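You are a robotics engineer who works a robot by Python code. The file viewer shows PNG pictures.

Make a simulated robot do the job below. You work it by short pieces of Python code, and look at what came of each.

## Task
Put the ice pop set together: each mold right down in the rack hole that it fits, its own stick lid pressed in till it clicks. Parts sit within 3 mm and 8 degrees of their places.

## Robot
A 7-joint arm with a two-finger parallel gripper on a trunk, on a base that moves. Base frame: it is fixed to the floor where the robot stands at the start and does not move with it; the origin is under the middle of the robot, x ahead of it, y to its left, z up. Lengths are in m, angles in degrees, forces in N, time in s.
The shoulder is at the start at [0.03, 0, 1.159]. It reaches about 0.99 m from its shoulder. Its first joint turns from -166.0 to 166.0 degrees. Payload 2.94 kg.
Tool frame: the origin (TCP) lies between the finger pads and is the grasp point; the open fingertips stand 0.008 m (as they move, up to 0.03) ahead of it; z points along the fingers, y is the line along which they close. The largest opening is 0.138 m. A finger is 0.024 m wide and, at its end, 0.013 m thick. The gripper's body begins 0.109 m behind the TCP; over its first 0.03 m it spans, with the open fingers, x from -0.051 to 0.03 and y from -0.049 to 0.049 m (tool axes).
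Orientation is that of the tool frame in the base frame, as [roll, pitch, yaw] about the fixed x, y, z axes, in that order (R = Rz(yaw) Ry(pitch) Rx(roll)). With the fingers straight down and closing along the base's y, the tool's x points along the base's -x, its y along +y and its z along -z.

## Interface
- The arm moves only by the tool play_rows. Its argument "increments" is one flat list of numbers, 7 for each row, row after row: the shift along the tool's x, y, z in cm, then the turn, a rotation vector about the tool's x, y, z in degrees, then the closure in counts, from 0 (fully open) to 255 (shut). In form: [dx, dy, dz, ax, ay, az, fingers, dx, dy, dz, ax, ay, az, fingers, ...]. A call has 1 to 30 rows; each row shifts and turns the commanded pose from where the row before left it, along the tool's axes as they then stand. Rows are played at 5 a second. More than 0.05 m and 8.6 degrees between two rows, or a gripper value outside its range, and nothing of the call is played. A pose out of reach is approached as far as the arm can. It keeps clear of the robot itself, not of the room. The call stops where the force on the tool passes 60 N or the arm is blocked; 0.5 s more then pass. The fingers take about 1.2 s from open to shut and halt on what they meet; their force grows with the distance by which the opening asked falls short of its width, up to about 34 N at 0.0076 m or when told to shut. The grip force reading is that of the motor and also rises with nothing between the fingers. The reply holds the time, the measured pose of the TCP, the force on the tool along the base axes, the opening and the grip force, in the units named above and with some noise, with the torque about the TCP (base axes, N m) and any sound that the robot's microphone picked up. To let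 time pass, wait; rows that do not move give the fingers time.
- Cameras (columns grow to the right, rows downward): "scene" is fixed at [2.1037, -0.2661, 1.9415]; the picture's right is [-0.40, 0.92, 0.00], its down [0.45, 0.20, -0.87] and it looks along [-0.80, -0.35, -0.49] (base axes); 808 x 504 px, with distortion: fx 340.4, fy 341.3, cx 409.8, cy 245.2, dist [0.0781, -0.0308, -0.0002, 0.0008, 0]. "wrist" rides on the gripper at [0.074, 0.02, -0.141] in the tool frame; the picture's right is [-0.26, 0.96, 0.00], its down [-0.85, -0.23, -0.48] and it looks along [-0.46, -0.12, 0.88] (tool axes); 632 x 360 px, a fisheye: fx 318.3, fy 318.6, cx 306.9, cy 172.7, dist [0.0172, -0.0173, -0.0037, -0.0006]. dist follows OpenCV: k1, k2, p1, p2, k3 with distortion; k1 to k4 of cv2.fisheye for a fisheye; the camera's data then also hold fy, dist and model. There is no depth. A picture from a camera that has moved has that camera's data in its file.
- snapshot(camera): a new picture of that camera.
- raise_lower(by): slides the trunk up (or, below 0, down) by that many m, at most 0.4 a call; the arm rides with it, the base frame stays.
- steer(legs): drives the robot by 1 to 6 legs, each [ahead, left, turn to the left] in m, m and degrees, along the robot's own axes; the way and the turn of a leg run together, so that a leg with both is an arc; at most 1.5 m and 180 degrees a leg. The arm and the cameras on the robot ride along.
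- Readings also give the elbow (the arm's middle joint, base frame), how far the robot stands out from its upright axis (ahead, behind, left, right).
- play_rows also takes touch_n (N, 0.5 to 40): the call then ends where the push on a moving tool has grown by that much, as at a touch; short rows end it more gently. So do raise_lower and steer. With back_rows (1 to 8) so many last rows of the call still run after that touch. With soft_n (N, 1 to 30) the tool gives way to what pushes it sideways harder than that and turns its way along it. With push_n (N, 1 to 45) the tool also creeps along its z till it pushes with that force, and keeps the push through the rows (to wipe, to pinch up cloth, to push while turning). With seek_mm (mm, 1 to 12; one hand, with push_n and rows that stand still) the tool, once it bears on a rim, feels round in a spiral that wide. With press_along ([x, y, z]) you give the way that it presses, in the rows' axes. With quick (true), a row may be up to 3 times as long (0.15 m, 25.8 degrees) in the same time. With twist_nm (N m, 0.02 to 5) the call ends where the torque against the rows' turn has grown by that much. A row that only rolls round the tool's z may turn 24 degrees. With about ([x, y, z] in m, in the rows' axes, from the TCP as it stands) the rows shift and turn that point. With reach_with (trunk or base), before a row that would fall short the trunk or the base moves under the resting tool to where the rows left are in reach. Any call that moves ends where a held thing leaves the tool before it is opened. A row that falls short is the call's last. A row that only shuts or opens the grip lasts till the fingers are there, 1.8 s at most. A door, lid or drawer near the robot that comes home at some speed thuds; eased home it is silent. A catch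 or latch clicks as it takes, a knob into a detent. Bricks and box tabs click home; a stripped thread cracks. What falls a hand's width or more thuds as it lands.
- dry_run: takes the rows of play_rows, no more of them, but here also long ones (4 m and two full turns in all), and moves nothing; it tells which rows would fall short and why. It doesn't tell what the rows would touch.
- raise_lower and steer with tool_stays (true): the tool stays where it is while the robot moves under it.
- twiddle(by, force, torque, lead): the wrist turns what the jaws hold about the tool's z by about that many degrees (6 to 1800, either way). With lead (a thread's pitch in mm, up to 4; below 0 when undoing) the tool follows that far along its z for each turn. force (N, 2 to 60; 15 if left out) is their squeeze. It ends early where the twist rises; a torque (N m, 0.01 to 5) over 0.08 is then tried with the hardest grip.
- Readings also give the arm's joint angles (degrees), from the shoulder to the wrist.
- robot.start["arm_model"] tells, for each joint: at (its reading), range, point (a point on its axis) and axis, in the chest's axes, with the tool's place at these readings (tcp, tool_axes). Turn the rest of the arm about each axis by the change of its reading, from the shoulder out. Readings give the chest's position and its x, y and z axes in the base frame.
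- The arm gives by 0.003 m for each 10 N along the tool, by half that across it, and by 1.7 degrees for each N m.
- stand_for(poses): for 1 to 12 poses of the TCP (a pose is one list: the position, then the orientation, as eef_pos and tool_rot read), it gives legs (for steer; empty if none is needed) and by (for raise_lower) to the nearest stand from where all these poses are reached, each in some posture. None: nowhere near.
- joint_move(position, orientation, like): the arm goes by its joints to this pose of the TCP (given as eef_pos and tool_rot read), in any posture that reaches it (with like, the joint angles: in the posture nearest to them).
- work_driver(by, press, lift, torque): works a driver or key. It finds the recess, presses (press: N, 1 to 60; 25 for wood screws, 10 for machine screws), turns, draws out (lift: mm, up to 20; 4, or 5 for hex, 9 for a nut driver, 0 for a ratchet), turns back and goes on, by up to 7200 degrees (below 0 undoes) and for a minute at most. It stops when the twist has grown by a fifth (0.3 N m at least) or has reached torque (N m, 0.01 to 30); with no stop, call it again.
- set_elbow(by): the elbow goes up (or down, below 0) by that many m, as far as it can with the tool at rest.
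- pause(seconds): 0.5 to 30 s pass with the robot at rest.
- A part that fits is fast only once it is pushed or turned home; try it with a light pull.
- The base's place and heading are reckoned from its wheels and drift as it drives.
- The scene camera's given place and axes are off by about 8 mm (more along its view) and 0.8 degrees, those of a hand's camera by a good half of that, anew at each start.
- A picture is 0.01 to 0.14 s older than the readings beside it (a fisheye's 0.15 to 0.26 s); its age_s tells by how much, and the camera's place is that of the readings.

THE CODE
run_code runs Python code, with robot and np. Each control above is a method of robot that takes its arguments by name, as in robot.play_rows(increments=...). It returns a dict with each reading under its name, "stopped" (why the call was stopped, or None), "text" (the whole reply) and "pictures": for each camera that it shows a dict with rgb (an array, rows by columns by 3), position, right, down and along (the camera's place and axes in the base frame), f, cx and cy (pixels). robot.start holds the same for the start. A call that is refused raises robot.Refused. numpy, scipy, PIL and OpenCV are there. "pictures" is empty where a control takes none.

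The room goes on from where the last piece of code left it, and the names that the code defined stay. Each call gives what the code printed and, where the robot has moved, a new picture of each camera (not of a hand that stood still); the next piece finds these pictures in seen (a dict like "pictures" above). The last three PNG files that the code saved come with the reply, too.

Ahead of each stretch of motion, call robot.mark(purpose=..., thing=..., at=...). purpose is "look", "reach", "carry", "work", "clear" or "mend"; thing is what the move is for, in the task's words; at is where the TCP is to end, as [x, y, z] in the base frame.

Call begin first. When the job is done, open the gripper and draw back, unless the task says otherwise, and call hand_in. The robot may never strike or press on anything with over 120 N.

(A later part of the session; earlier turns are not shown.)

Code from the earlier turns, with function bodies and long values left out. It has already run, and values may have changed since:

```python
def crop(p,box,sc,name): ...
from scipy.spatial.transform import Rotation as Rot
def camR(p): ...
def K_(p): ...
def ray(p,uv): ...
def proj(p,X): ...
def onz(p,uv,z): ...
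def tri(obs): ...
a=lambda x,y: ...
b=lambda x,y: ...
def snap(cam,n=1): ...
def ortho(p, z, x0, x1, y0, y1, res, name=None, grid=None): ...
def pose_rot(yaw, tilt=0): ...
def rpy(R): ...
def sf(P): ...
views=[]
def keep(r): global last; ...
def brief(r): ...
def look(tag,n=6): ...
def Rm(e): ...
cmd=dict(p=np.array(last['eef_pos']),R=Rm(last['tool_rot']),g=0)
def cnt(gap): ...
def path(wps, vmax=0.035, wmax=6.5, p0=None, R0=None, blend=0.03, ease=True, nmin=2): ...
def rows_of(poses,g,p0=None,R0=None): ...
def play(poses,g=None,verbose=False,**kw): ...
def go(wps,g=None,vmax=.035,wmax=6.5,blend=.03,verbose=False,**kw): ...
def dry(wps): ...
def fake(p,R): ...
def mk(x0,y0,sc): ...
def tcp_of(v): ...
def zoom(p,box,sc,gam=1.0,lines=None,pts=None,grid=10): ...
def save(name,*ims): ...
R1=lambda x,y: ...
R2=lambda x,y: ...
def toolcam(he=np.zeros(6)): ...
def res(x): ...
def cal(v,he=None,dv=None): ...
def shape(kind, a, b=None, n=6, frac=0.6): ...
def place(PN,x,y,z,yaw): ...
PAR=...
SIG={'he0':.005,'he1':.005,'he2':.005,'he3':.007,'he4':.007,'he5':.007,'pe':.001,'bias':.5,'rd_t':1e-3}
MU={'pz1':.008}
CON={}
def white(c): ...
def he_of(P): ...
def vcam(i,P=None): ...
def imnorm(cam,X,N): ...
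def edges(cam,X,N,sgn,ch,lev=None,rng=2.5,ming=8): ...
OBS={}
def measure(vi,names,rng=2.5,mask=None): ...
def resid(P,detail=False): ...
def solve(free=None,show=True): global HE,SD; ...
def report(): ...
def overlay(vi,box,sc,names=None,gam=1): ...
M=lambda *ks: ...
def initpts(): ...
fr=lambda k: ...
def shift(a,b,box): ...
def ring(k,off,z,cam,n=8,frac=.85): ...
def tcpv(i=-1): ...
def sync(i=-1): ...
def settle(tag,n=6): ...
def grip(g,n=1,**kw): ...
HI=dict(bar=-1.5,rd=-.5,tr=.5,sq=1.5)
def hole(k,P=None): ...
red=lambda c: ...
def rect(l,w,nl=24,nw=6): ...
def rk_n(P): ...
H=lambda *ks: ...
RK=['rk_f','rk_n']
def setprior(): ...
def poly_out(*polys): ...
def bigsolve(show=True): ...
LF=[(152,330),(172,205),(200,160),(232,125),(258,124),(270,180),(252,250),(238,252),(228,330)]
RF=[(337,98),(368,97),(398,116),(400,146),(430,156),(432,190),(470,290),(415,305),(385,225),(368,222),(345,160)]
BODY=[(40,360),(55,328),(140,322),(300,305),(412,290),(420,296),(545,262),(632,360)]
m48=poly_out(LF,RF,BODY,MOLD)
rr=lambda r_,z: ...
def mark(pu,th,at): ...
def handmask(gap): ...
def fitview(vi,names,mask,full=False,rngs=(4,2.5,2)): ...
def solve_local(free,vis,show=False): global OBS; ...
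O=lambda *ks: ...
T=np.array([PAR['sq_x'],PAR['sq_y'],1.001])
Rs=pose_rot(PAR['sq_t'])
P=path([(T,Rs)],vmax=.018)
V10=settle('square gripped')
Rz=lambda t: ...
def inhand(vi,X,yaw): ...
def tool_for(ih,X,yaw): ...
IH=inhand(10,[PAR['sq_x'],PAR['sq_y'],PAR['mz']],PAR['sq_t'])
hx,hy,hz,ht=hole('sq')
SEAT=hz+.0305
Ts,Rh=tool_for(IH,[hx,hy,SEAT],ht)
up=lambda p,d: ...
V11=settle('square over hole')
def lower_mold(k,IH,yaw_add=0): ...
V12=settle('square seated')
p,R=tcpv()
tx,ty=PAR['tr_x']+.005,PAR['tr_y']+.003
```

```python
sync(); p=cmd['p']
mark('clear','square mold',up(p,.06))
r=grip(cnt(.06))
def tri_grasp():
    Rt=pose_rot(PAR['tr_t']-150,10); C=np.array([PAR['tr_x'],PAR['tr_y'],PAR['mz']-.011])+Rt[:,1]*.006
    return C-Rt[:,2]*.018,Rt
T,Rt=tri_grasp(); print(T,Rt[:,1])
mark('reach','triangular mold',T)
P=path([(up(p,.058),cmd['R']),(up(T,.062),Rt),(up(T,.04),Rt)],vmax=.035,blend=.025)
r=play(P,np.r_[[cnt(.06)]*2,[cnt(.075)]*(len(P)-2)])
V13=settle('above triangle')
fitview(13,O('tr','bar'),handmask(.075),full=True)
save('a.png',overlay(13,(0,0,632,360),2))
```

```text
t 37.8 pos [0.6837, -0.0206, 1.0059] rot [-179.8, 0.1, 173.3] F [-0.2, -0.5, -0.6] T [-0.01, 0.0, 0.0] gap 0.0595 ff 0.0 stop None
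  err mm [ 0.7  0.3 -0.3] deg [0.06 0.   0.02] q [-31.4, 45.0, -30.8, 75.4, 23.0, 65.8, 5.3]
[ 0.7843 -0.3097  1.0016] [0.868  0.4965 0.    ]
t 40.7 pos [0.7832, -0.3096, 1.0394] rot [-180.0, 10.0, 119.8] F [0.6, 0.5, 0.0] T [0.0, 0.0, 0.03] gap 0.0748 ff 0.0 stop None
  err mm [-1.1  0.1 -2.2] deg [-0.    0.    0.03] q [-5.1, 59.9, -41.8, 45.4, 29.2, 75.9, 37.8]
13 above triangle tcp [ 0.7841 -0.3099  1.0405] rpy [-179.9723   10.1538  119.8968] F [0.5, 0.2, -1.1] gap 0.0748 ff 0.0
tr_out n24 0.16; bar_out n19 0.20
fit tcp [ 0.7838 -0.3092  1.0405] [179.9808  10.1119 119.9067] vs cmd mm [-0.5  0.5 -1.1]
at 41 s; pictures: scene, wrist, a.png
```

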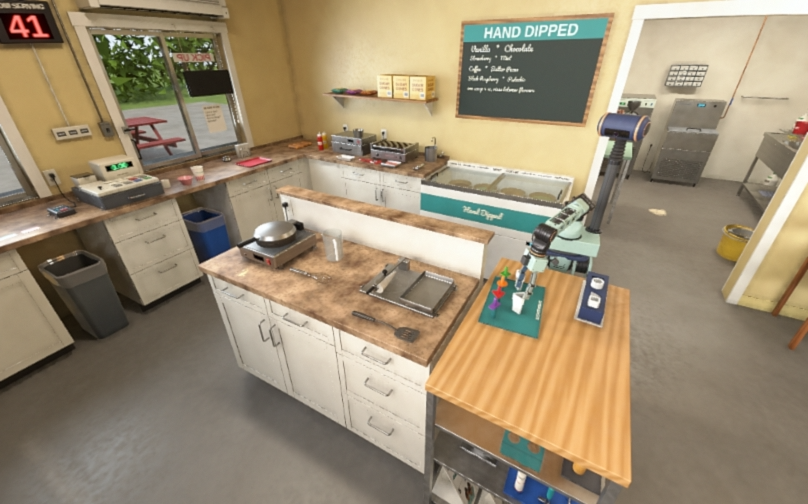

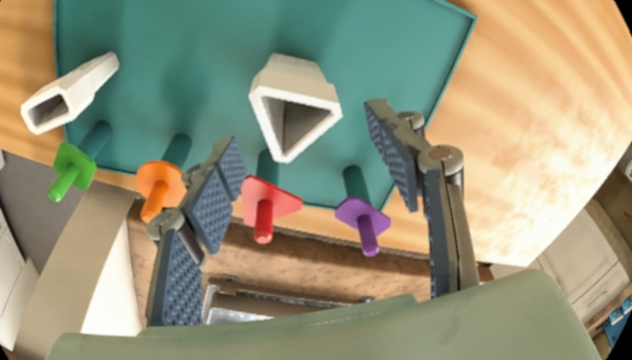

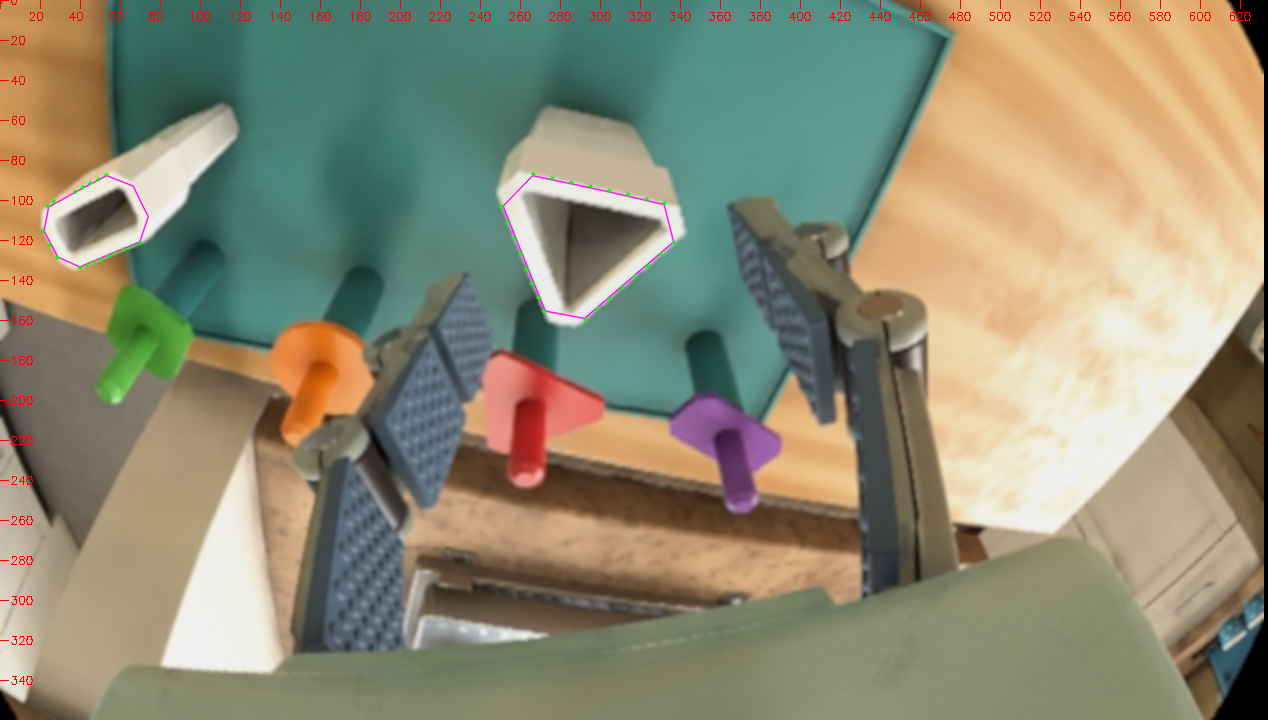

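```python
sync(); T,Rt=tri_grasp(); print(T,PAR['tr_t'])
P=path([(T,Rt)],vmax=.018)
r=play(P+[P[-1]]*2,[cnt(.075)]*(len(P)+1)+[cnt(.040)])
V14=settle('triangle gripped')
fitview(14,O('bar'),handmask(.051))
save('a.png',overlay(14,(0,0,632,360),2,O('tr','bar')))
save('b.png',overlay(14,(220,50,400,230),5,O('tr')))
```

```text
[ 0.7838 -0.3098  1.0023] 89.81045058816103
t 43.0 pos [0.7839, -0.3098, 1.0031] rot [-179.9, 10.1, 119.5] F [0.3, 0.1, 0.4] T [0.01, -0.02, 0.02] gap 0.0505 ff 33.2 stop None
  err mm [ 0.1 -0.   0.8] deg [-0.14  0.04 -0.33] q [-5.7, 61.4, -40.9, 48.9, 29.5, 71.3, 37.7]
14 triangle gripped tcp [ 0.7847 -0.3106  1.0027] rpy [-179.9793   10.0818  119.4241] F [-0.1, 1.0, 0.5] gap 0.0505 ff 32.8
bar_out n15 0.13
fit tcp [ 0.7841 -0.3099  1.003 ] [-179.9357   10.0906  119.4471] vs cmd mm [ 0.3 -0.1  0.7]
at 44 s; pictures: scene, wrist, a.png, b.png
```

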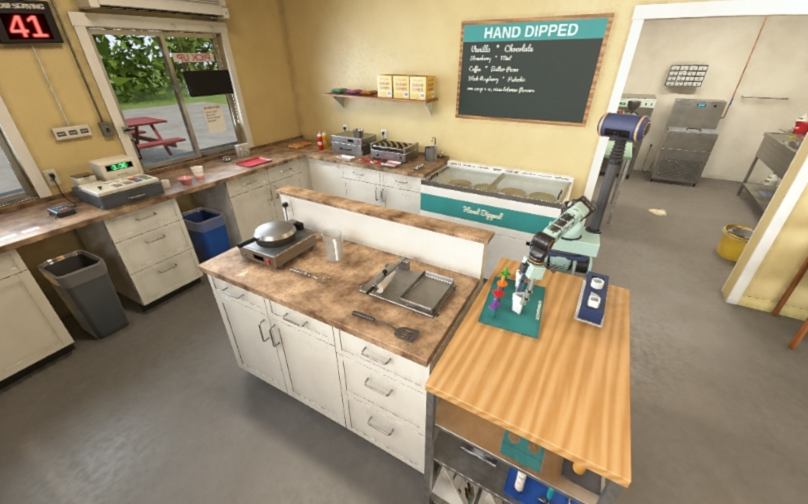

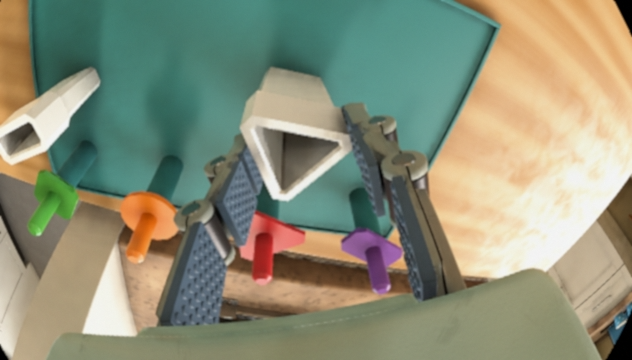

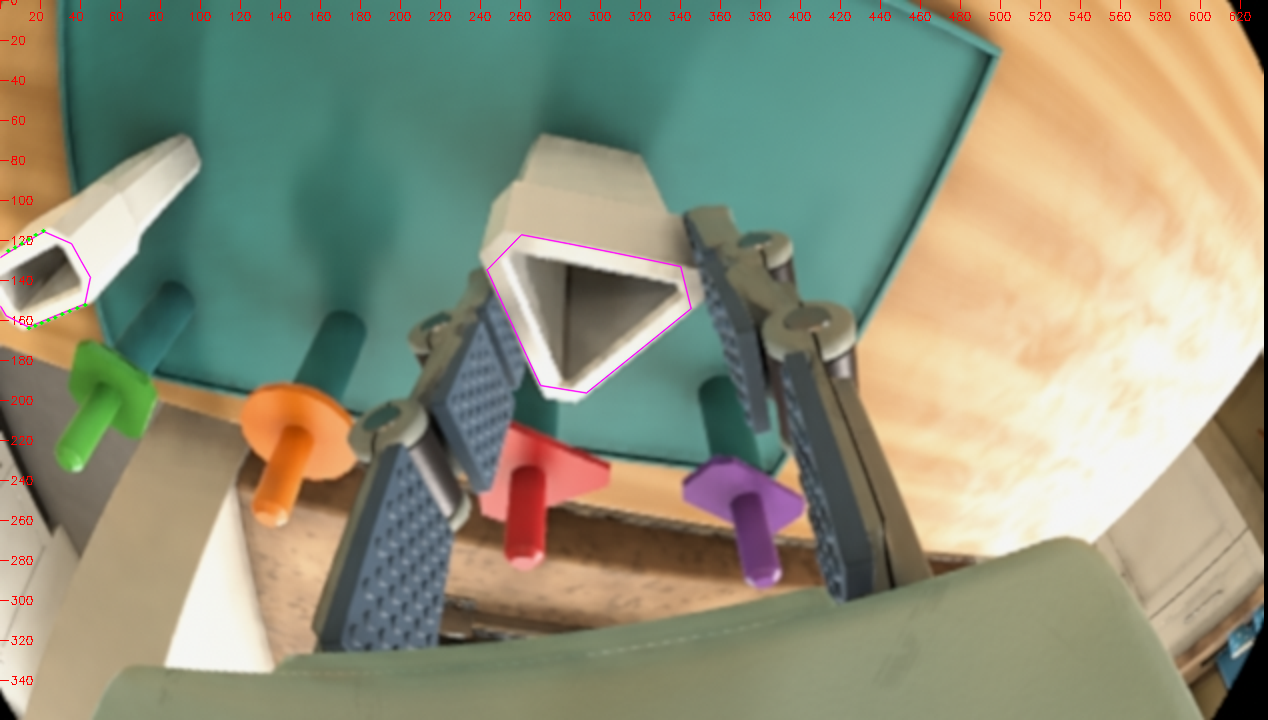

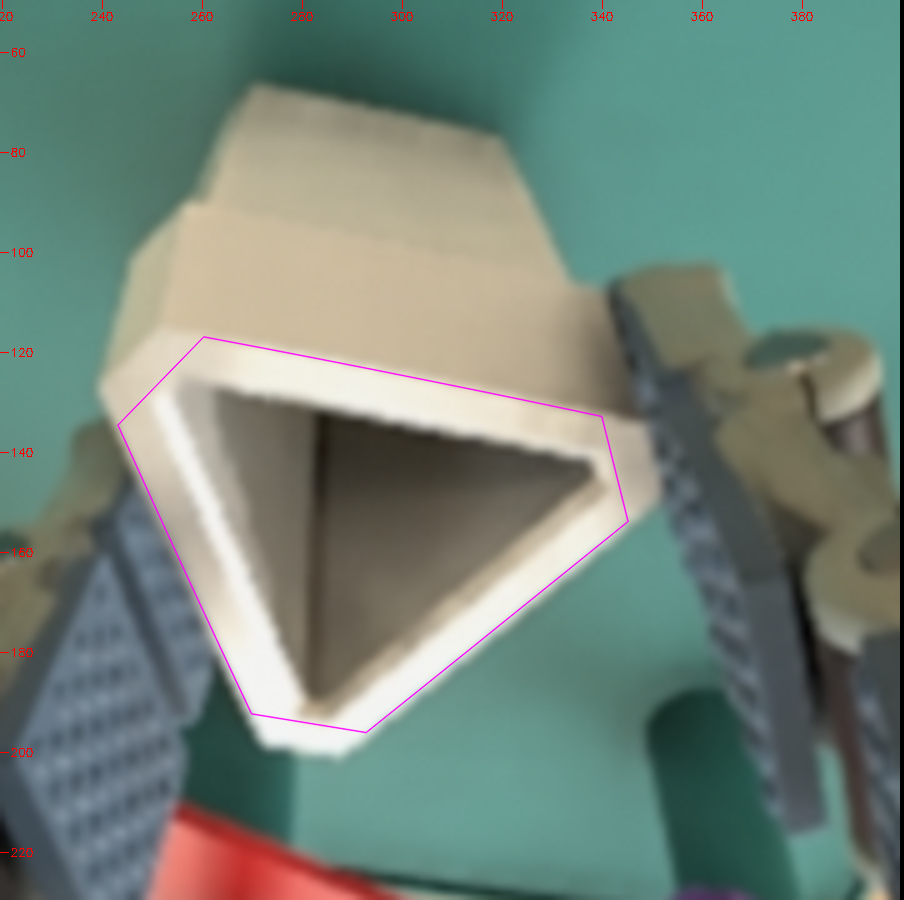

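```python
IH=inhand(14,[PAR['tr_x'],PAR['tr_y'],PAR['mz']],PAR['tr_t']-240-.3); print(IH[0])
sync()
hx,hy,hz,ht=hole('tr'); Ts,Rh=tool_for(IH,[hx,hy,hz+.0305],ht); print(Ts,rpy(Rh))
mark('carry','triangular mold to the triangular rack hole',Ts)
r=go([(cmd['p']+[-.02,.02,.09],cmd['R']),(up(Ts,.115),Rh),(up(Ts,.067),Rh)],vmax=.033,blend=.03)
V15=settle('triangle over hole')
TRI=[(236,128),(252,85),(268,62),(325,72),(340,102),(358,148),(290,206),(268,204)]
mtr=poly_out(LF,RF,BODY,TRI)
fitview(15,H('tr')+RK+O('bar'),mtr,full=True)
p,R=tcpv(); print('foot',p+R@(IH[0]+IH[1]@[0,0,-.09]),'yaw',rpy(R@IH[1]),hole('tr'),shift(V14,V15,(262,120,335,165)))
save('a.png',overlay(15,(0,0,440,300),3))
```

```text
[-0.0016 -0.0062  0.0078]
[ 0.6033 -0.006   1.007 ] [-179.9357   10.0906  173.6899]
t 47.2 pos [0.6019, -0.0068, 1.0731] rot [-179.9, 10.0, 173.7] F [0.0, -0.4, -0.2] T [0.0, 0.0, 0.04] gap 0.0505 ff 32.9 stop None
  err mm [-1.4 -0.8 -0.9] deg [-0.03  0.09  0.  ] q [-47.2, 22.9, -36.1, 100.3, 12.4, 51.9, 13.8]
15 triangle over hole tcp [ 0.6018 -0.0065  1.0735] rpy [179.9361  10.08   173.6764] F [-0.1, 0.1, -0.2] gap 0.0505 ff 32.0
Htr_n n8 0.08; rk_f n15 0.49; bar_out n23 0.22
fit tcp [ 0.6017 -0.0068  1.0745] [-179.9841   10.1075  173.609 ] vs cmd mm [-1.6 -0.7  0.4]
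foot [ 0.604  -0.0132  0.977 ] yaw [  0.017    0.0476 -96.3191] (np.float64(0.6055071539079376), np.float64(-0.012540111904895318), np.float64(0.9690615514807754), np.float64(-96.24762681694429)) [-1.5372 -0.2154]
at 48 s; pictures: scene, wrist, a.png
```

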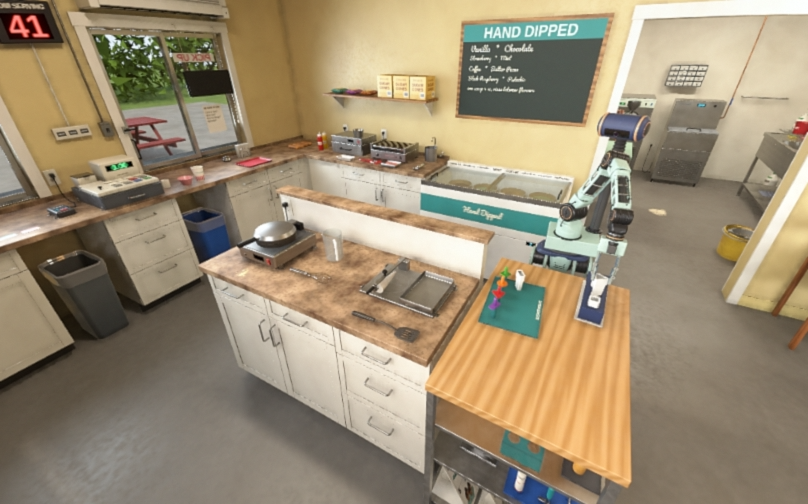

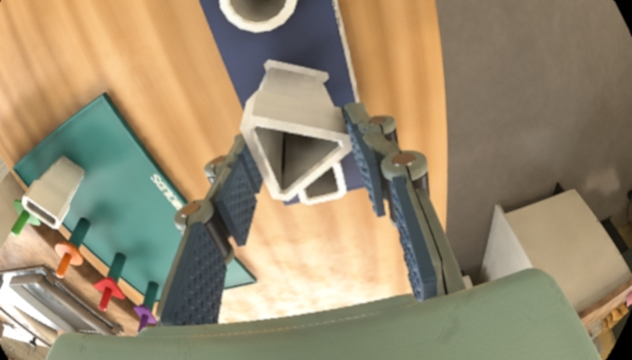

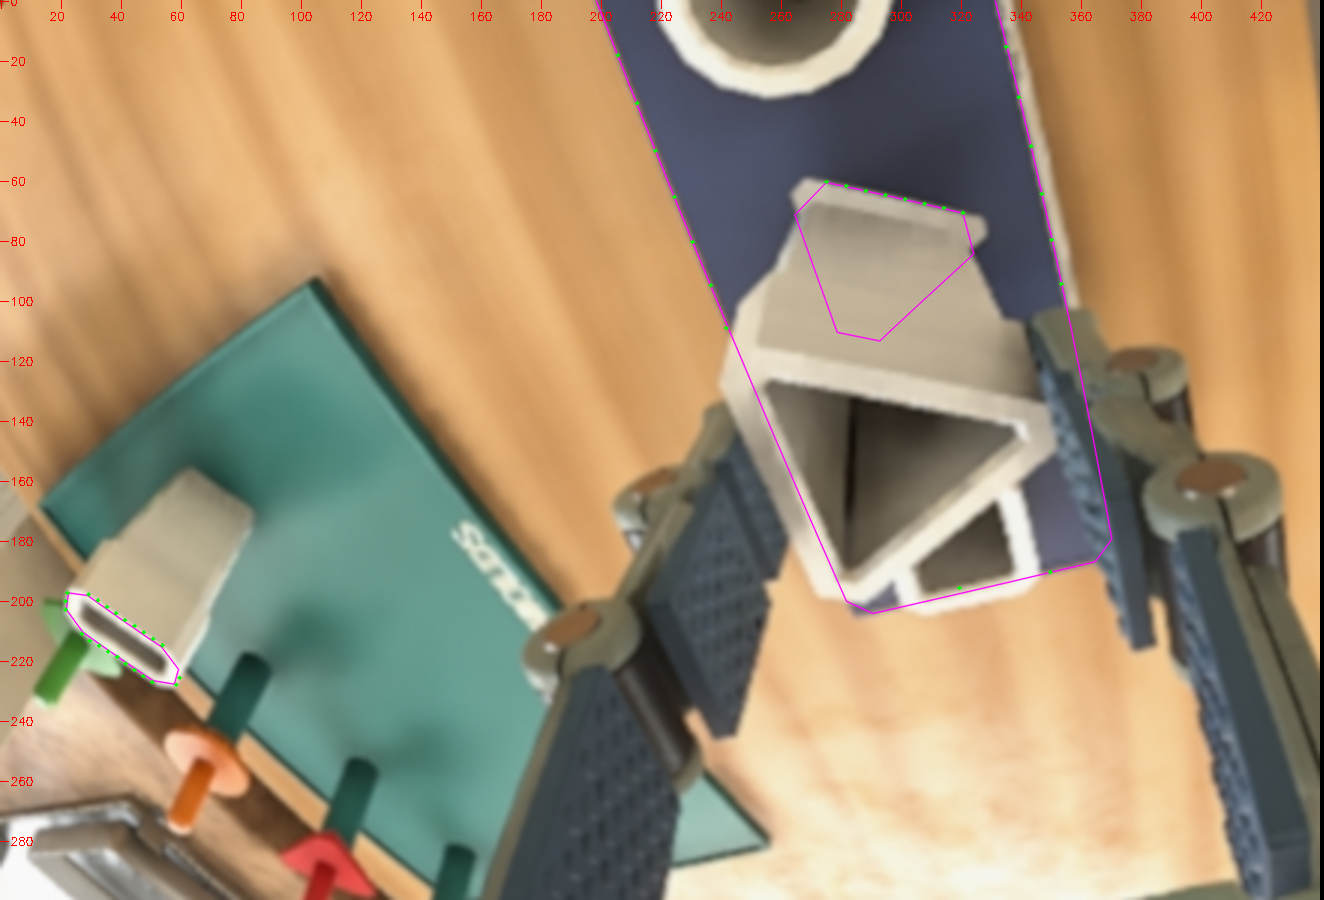

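```python
fitview(15,H('tr')+RK+O('bar'),lambda u:mtr(u) and not(295<u[0]<348 and 160<u[1]<210),full=True,rngs=(2,))
r=lower_mold('tr',IH)
V16=settle('triangle seated')
fitview(16,RK+O('bar'),lambda u:mtr(u) and not(295<u[0]<375 and 160<u[1]<260))
p,R=tcpv(); print('top',p+R@IH[0],rpy(R@IH[1]),shift(V15,V16,(262,120,335,165)))
save('a.png',overlay(16,(160,0,440,300),3))
```

```text
Htr_n n8 0.08; rk_f n14 0.21; bar_out n23 0.21
fit tcp [ 0.6017 -0.0068  1.0744] [-179.9799   10.103   173.6132] vs cmd mm [-1.6 -0.7  0.4]
t 51.7 pos [0.6036, -0.0061, 1.0057] rot [180.0, 10.0, 174.1] F [-0.2, 0.0, 0.1] T [0.01, 0.01, -0.02] gap 0.0505 ff 32.5 stop stopped in row 12: the force on the tool changed by as much as was asked; the commanded pose now lies on the row's line, as far along as the tool got
  err mm [ 0.3 -0.   2.7] deg [0.07 0.08 0.42] q [-45.1, 28.8, -33.8, 104.4, 17.5, 42.8, 9.8]
seat expected [ 0.6033 -0.0061  1.007 ]
16 triangle seated tcp [ 0.6046 -0.0069  1.006 ] rpy [179.9687   9.9816 174.0177] F [0.0, 0.0, 0.2] gap 0.0505 ff 33.0
rk_f n18 0.13; bar_out n12 0.41
fit tcp [ 0.604  -0.0062  1.0066] [-179.9301   10.015   174.039 ] vs cmd mm [ 0.4 -0.1  0.9]
top [ 0.6062 -0.0127  0.9992] [ -0.0756  -0.0055 -95.8986] [-0.2761  0.0745]
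at 52 s; pictures: scene, wrist, a.png
```

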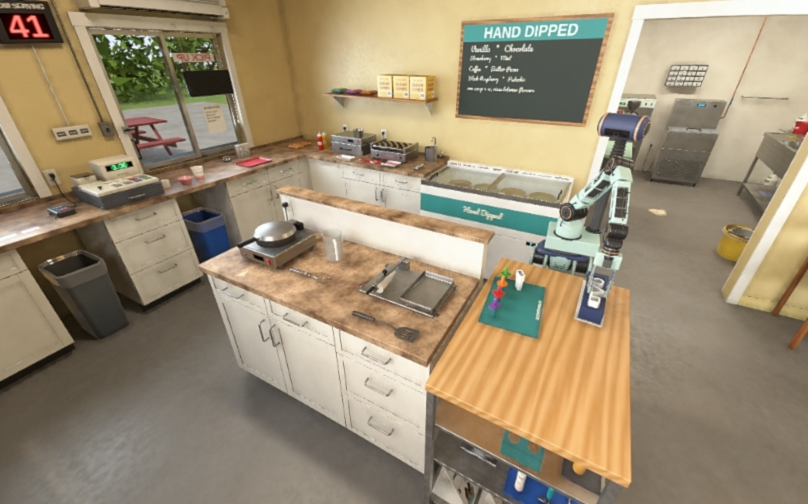

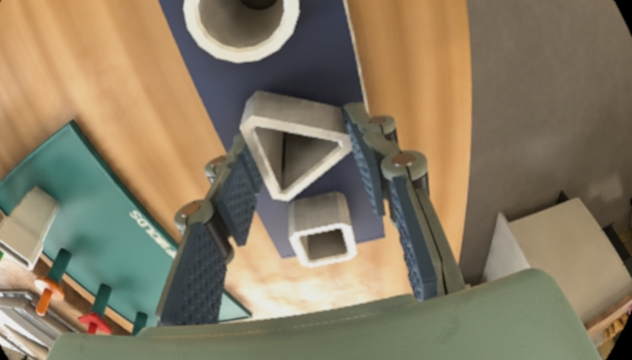

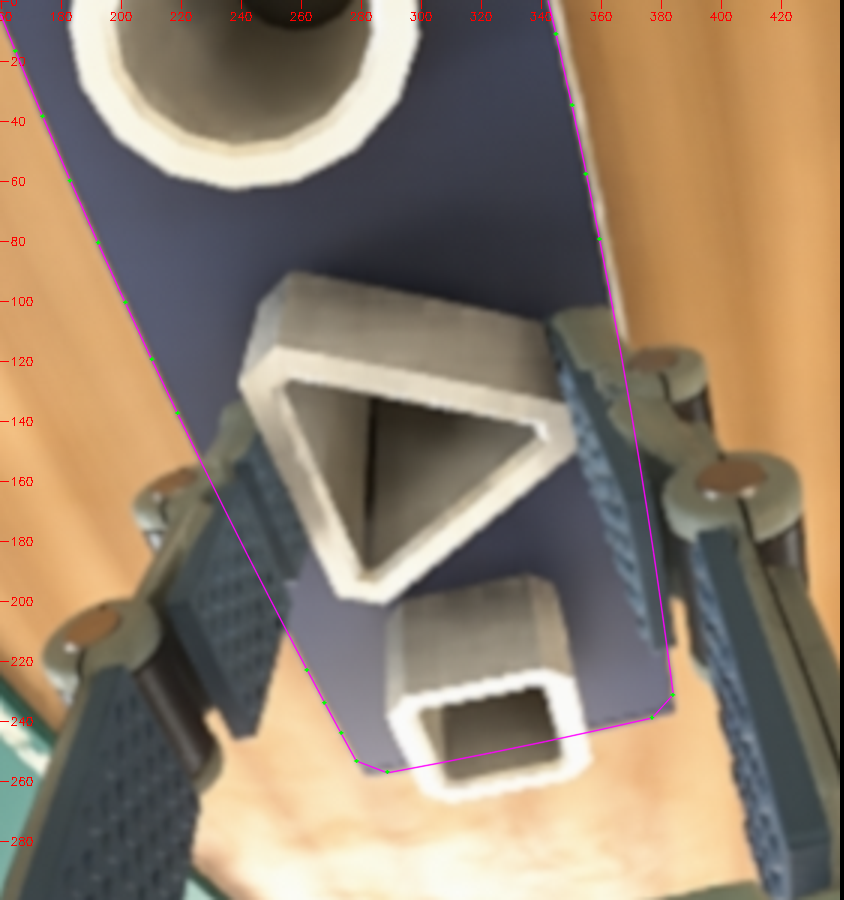

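```python
sync(); p=cmd['p']
mark('clear','triangular mold',up(p,.06))
r=grip(cnt(.068))
T=np.array([PAR['bar_x'],PAR['bar_y'],1.0015]); Rb=pose_rot(PAR['bar_t']-90)
mark('reach','flat mold',T)
P=path([(up(p,.058),cmd['R']),(up(T,.062),Rb),(up(T,.04),Rb)],vmax=.035,blend=.025)
r=play(P,np.r_[[cnt(.068)]*2,[cnt(.082)]*(len(P)-2)])
V17=settle('above bar')
fitview(17,O('bar'),handmask(.082),full=True)
save('a.png',overlay(17,(0,0,632,360),2))
```

```text
t 52.9 pos [0.6036, -0.0061, 1.0057] rot [180.0, 10.0, 174.1] F [0.0, 0.4, -0.6] T [0.0, -0.01, -0.02] gap 0.0685 ff 0.0 stop None
  err mm [-0.4  0.1 -0.9] deg [0.07 0.01 0.07] q [-45.1, 28.8, -33.8, 104.4, 17.5, 42.8, 9.8]
t 56.1 pos [0.5986, -0.3404, 1.0398] rot [-179.7, -0.1, 114.7] F [-0.6, 0.5, 0.6] T [0.02, -0.01, -0.01] gap 0.0823 ff 0.0 stop None
  err mm [-1.8 -1.5 -1.7] deg [-0.04  0.31 -0.35] q [-11.9, 37.8, -47.9, 90.0, 29.8, 66.0, 22.8]
17 above bar tcp [ 0.5991 -0.3393  1.0396] rpy [-179.758    -0.1237  114.7707] F [0.4, -0.3, 0.0] gap 0.0823 ff 0.1
bar_out n24 0.12
fit tcp [ 0.5996 -0.3394  1.0396] [-179.738    -0.1119  114.7301] vs cmd mm [-0.8 -0.5 -1.9]
at 57 s; pictures: scene, wrist, a.png
```

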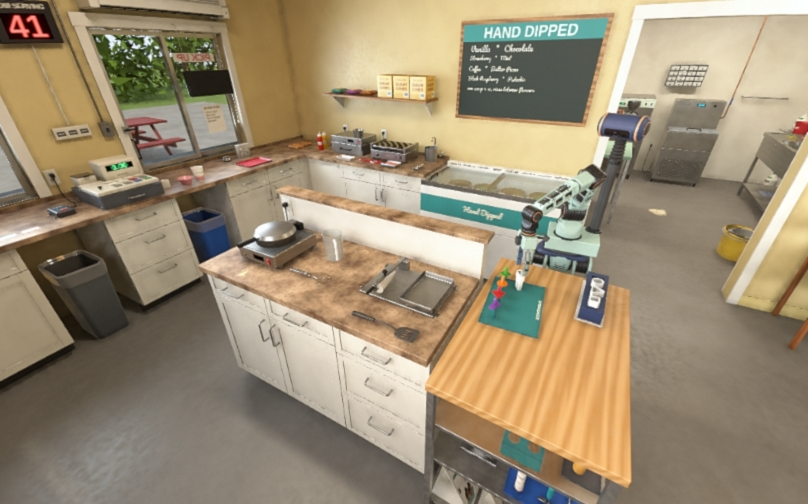

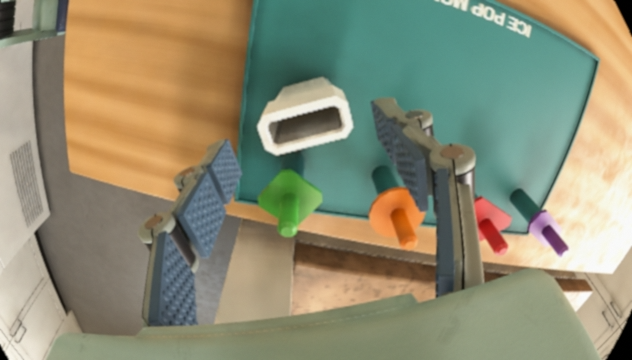

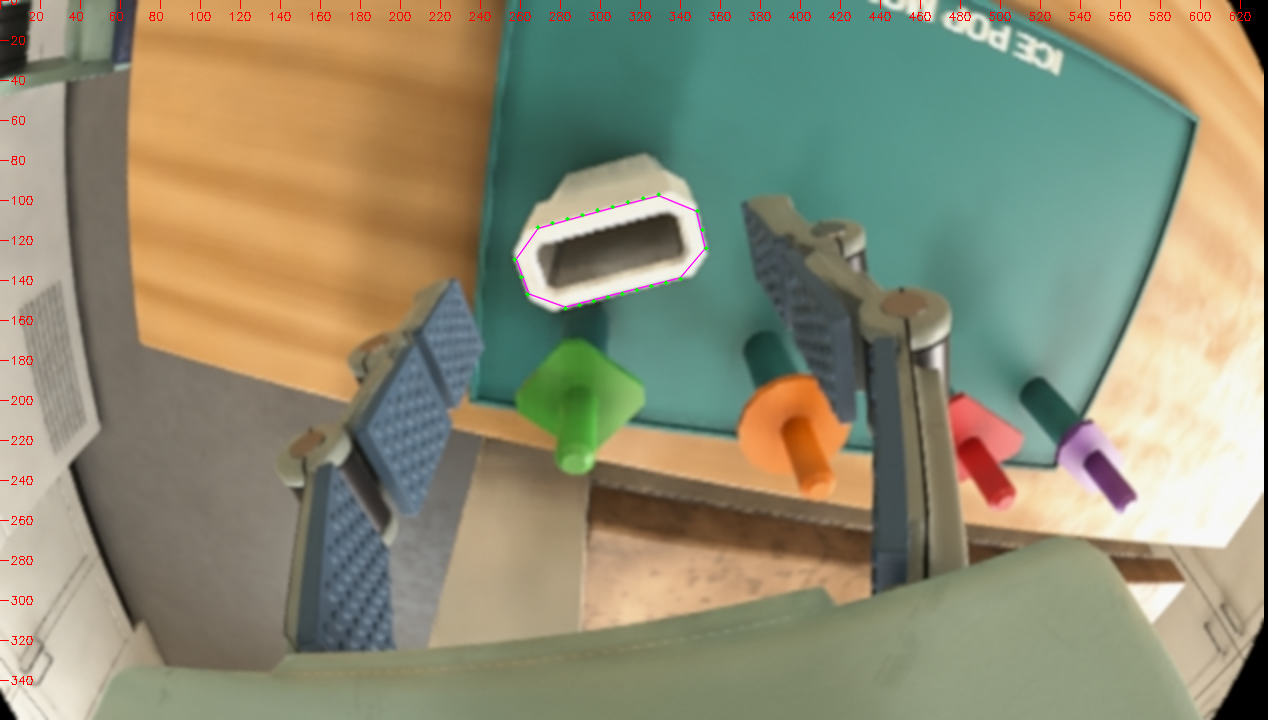

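```python
sync(); T=np.array([PAR['bar_x'],PAR['bar_y'],1.001]); Rb=pose_rot(PAR['bar_t']-90)
P=path([(T,Rb)],vmax=.018)
r=play(P+[P[-1]]*2,[cnt(.082)]*(len(P)+1)+[cnt(.047)])
V18=settle('bar gripped')
fitview(18,O('bar'),handmask(.058))
save('b.png',overlay(18,(220,50,400,230),5,O('bar')))
```

```text
t 58.4 pos [0.6007, -0.3379, 1.002] rot [179.7, -0.2, 115.2] F [-1.1, -0.5, -0.6] T [0.04, 0.02, 0.0] gap 0.0579 ff 33.2 stop None
  err mm [0.5 1.  1. ] deg [ 0.31 -0.19  0.13] q [-10.6, 40.1, -45.4, 92.6, 32.0, 61.0, 20.6]
18 bar gripped tcp [ 0.6006 -0.34    1.0013] rpy [179.7584  -0.1702 115.2315] F [0.4, 0.5, -0.3] gap 0.0579 ff 33.4
bar_out n16 0.12
fit tcp [ 0.6005 -0.3386  1.0014] [179.7275  -0.1866 115.2124] vs cmd mm [0.3 0.4 0.4]
at 59 s; pictures: scene, wrist, b.png
```

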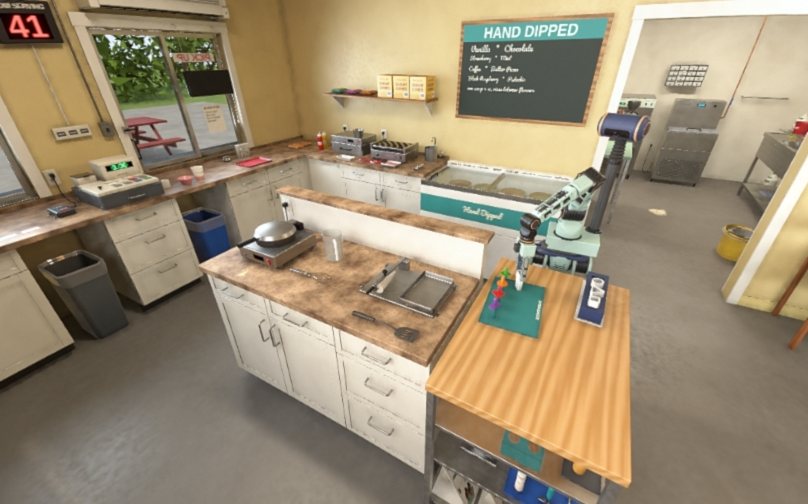

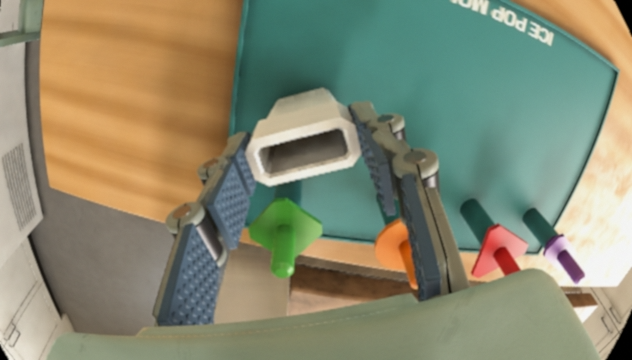

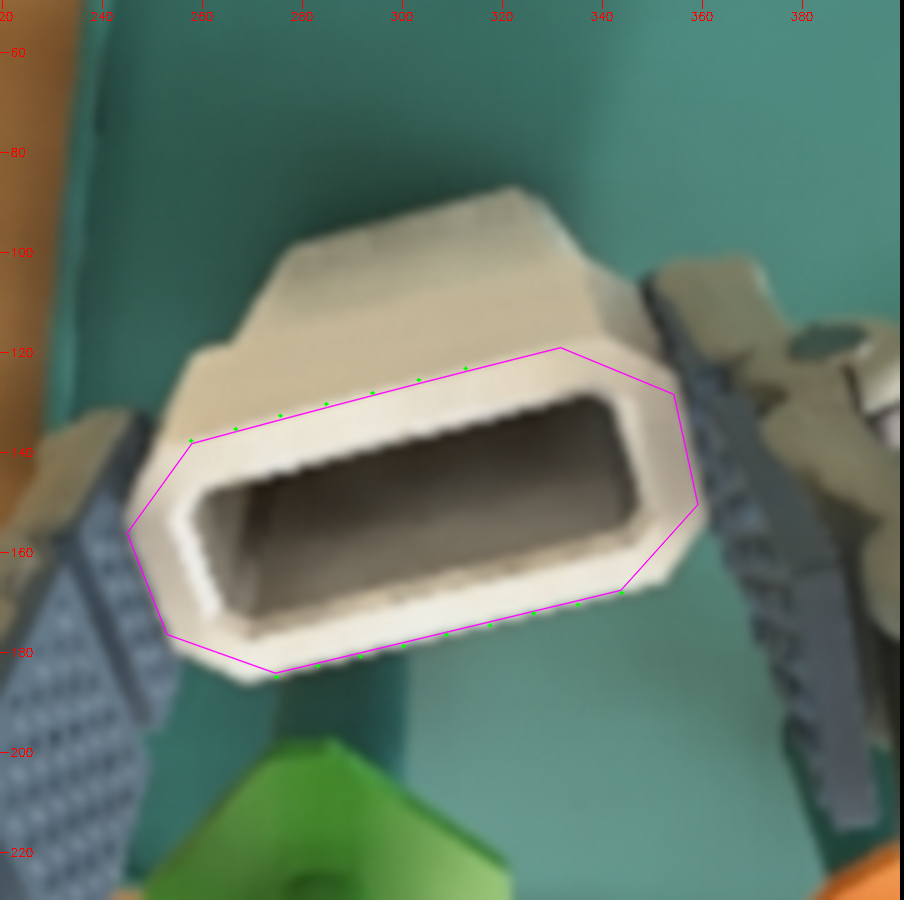

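```python
IH=inhand(18,[PAR['bar_x'],PAR['bar_y'],PAR['mz']],PAR['bar_t']); print(IH[0])
sync(); OBS.pop((18,'bar_out'))
hx,hy,hz,ht=hole('bar'); Ts,Rh=tool_for(IH,[hx,hy,hz+.0305],ht); print(Ts,rpy(Rh))
mark('carry','flat mold to the slot in the rack',Ts)
r=go([(cmd['p']+[-.003,.01,.08],cmd['R']),(up(Ts,.10),Rh),(up(Ts,.067),Rh)],vmax=.033,blend=.03)
V19=settle('bar over hole')
# seated molds become part of the fit
for k in HI:
    x,y,z,t=hole(k); PAR.update({'S'+k+'_x':x,'S'+k+'_y':y,'S'+k+'_t':t,'S'+k+'_z':z+.030})
    CON['S'+k]=dict(f=lambda P,k=k:place(shape(k,P[k+'_a']+P['wall'],P.get(k+'_b',0)+P['wall']),P['S'+k+'_x'],P['S'+k+'_y'],P['S'+k+'_z'],P['S'+k+'_t']),sgn=-1,ch=white,lev=180,b='bias')
SIG['Srd_t']=.001; MU['Srd_t']=PAR['Srd_t']
BAR=[(240,152),(256,116),(275,94),(325,83),(358,120),(366,155),(354,170),(268,191),(248,180)]
mbar=lambda u:handmask(.058)(u) and poly_out(BAR)(u)
fitview(19,H('bar')+RK+['Srd','Str','Ssq'],mbar)
save('a.png',overlay(19,(180,0,460,340),3))
p,R=tcpv(); print('foot',p+R@(IH[0]+IH[1]@[0,0,-.09]),'yaw',rpy(R@IH[1]),hole('bar'),shift(V18,V19,(262,120,345,165)))
```

```text
[-0.0002 -0.0005  0.0058]
[0.4502 0.0052 1.0056] [179.7275  -0.1866 173.8156]
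t 62.7 pos [0.4495, 0.006, 1.0719] rot [179.9, 0.0, 173.6] F [-0.5, -0.1, -1.2] T [0.0, 0.03, 0.03] gap 0.0579 ff 32.5 stop None
  err mm [-0.7  0.8 -0.7] deg [-0.19 -0.17 -0.22] q [-54.7, 6.6, -31.9, 118.9, 4.4, 55.5, 26.8]
19 bar over hole tcp [0.4487 0.0042 1.0726] rpy [-179.9556    0.1398  173.4724] F [-0.1, -0.5, 0.5] gap 0.0579 ff 32.7
Hbar_n n6 0.31; Hbar_f n2 0.11; rk_f n30 0.16; Srd n24 0.37; Str n24 0.31
fit tcp [0.4491 0.0057 1.0713] [179.9634   0.0064 173.559 ] vs cmd mm [-1.1  0.5 -1.3]
foot [0.4496 0.0048 0.9755] yaw [-0.1935  0.2354 83.4199] (np.float64(0.4503731995347826), np.float64(0.0047328517019395375), np.float64(0.9692818479413734), np.float64(83.67651324218903)) [-0.073  0.307]
at 63 s; pictures: scene, wrist, a.png
```

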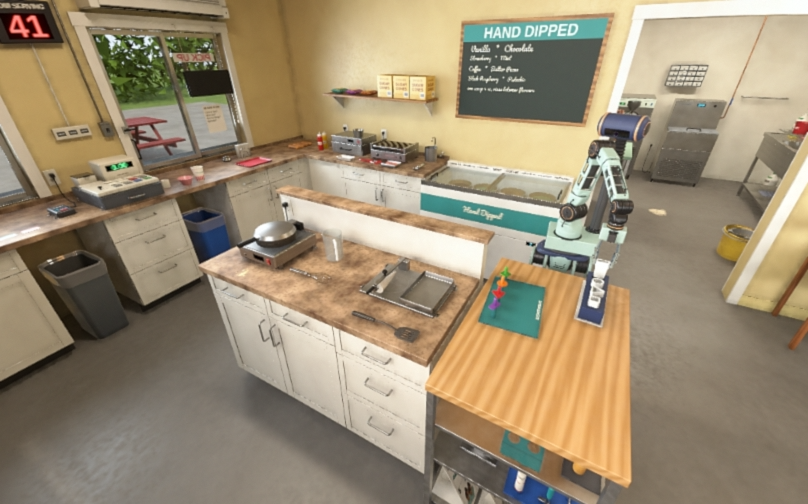

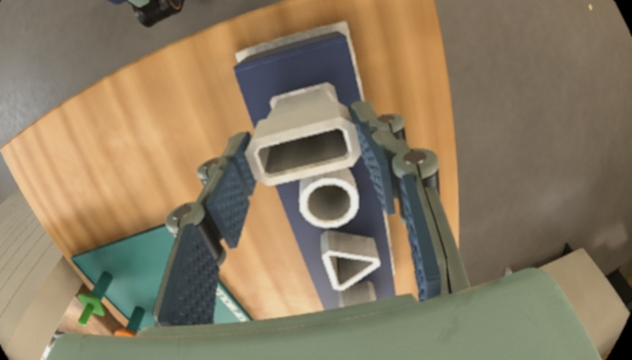

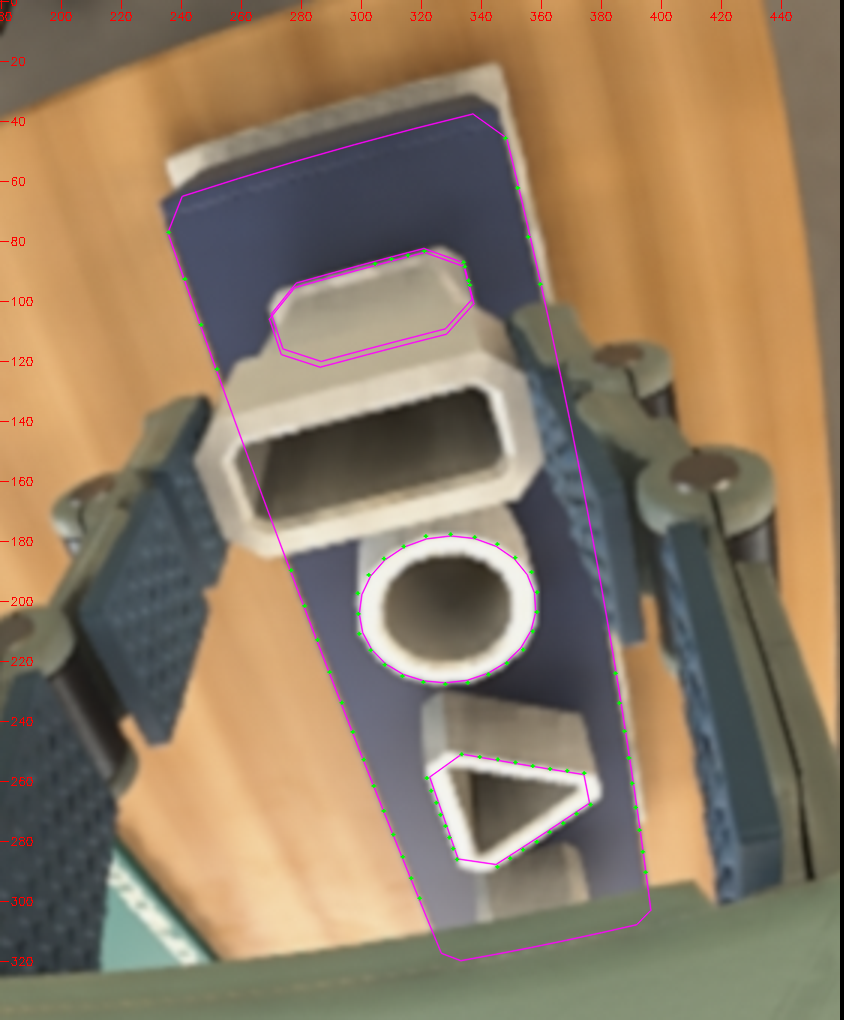

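```python
r=lower_mold('bar',IH)
V20=settle('bar seated')
fitview(20,RK+['Srd','Str'],mbar)
p,R=tcpv(); print('top',p+R@IH[0],rpy(R@IH[1]),shift(V19,V20,(262,120,345,165)))
BARTOP=(p+R@IH[0],rpy(R@IH[1]))
ims=[ortho(vcam(i),.974,.55,.92,-.46,-.36,.0004,None,.02) for i in (3,9,13,14,17)]
save('a.png',*ims)
save('b.png',zoom(views[14],(220,170,420,305),6))
```

```text
t 67.1 pos [0.4505, 0.0054, 1.0052] rot [179.4, -0.3, 174.1] F [1.1, -0.8, 0.0] T [-0.04, 0.0, 0.02] gap 0.0579 ff 33.5 stop stopped in row 12: the force on the tool changed by as much as was asked; the commanded pose now lies on the row's line, as far along as the tool got
  err mm [0.3 0.2 3.6] deg [0.34 0.08 0.28] q [-55.1, 14.3, -34.2, 123.5, 12.0, 45.2, 19.0]
seat expected [0.4502 0.0052 1.0056]
20 bar seated tcp [0.4499 0.0047 1.0072] rpy [179.605   -0.3144 174.1199] F [-0.1, 0.1, -0.6] gap 0.0579 ff 32.6
rk_f n19 0.21; Srd n24 0.40
fit tcp [0.4498 0.0053 1.0059] [179.4939  -0.3141 174.0613] vs cmd mm [-0.7 -0.1  0.7]
top [0.4499 0.0049 1.0001] [ 0.1281 -0.2332 83.9209] [-0.0436  0.0836]
at 68 s; pictures: scene, wrist, a.png, b.png
```

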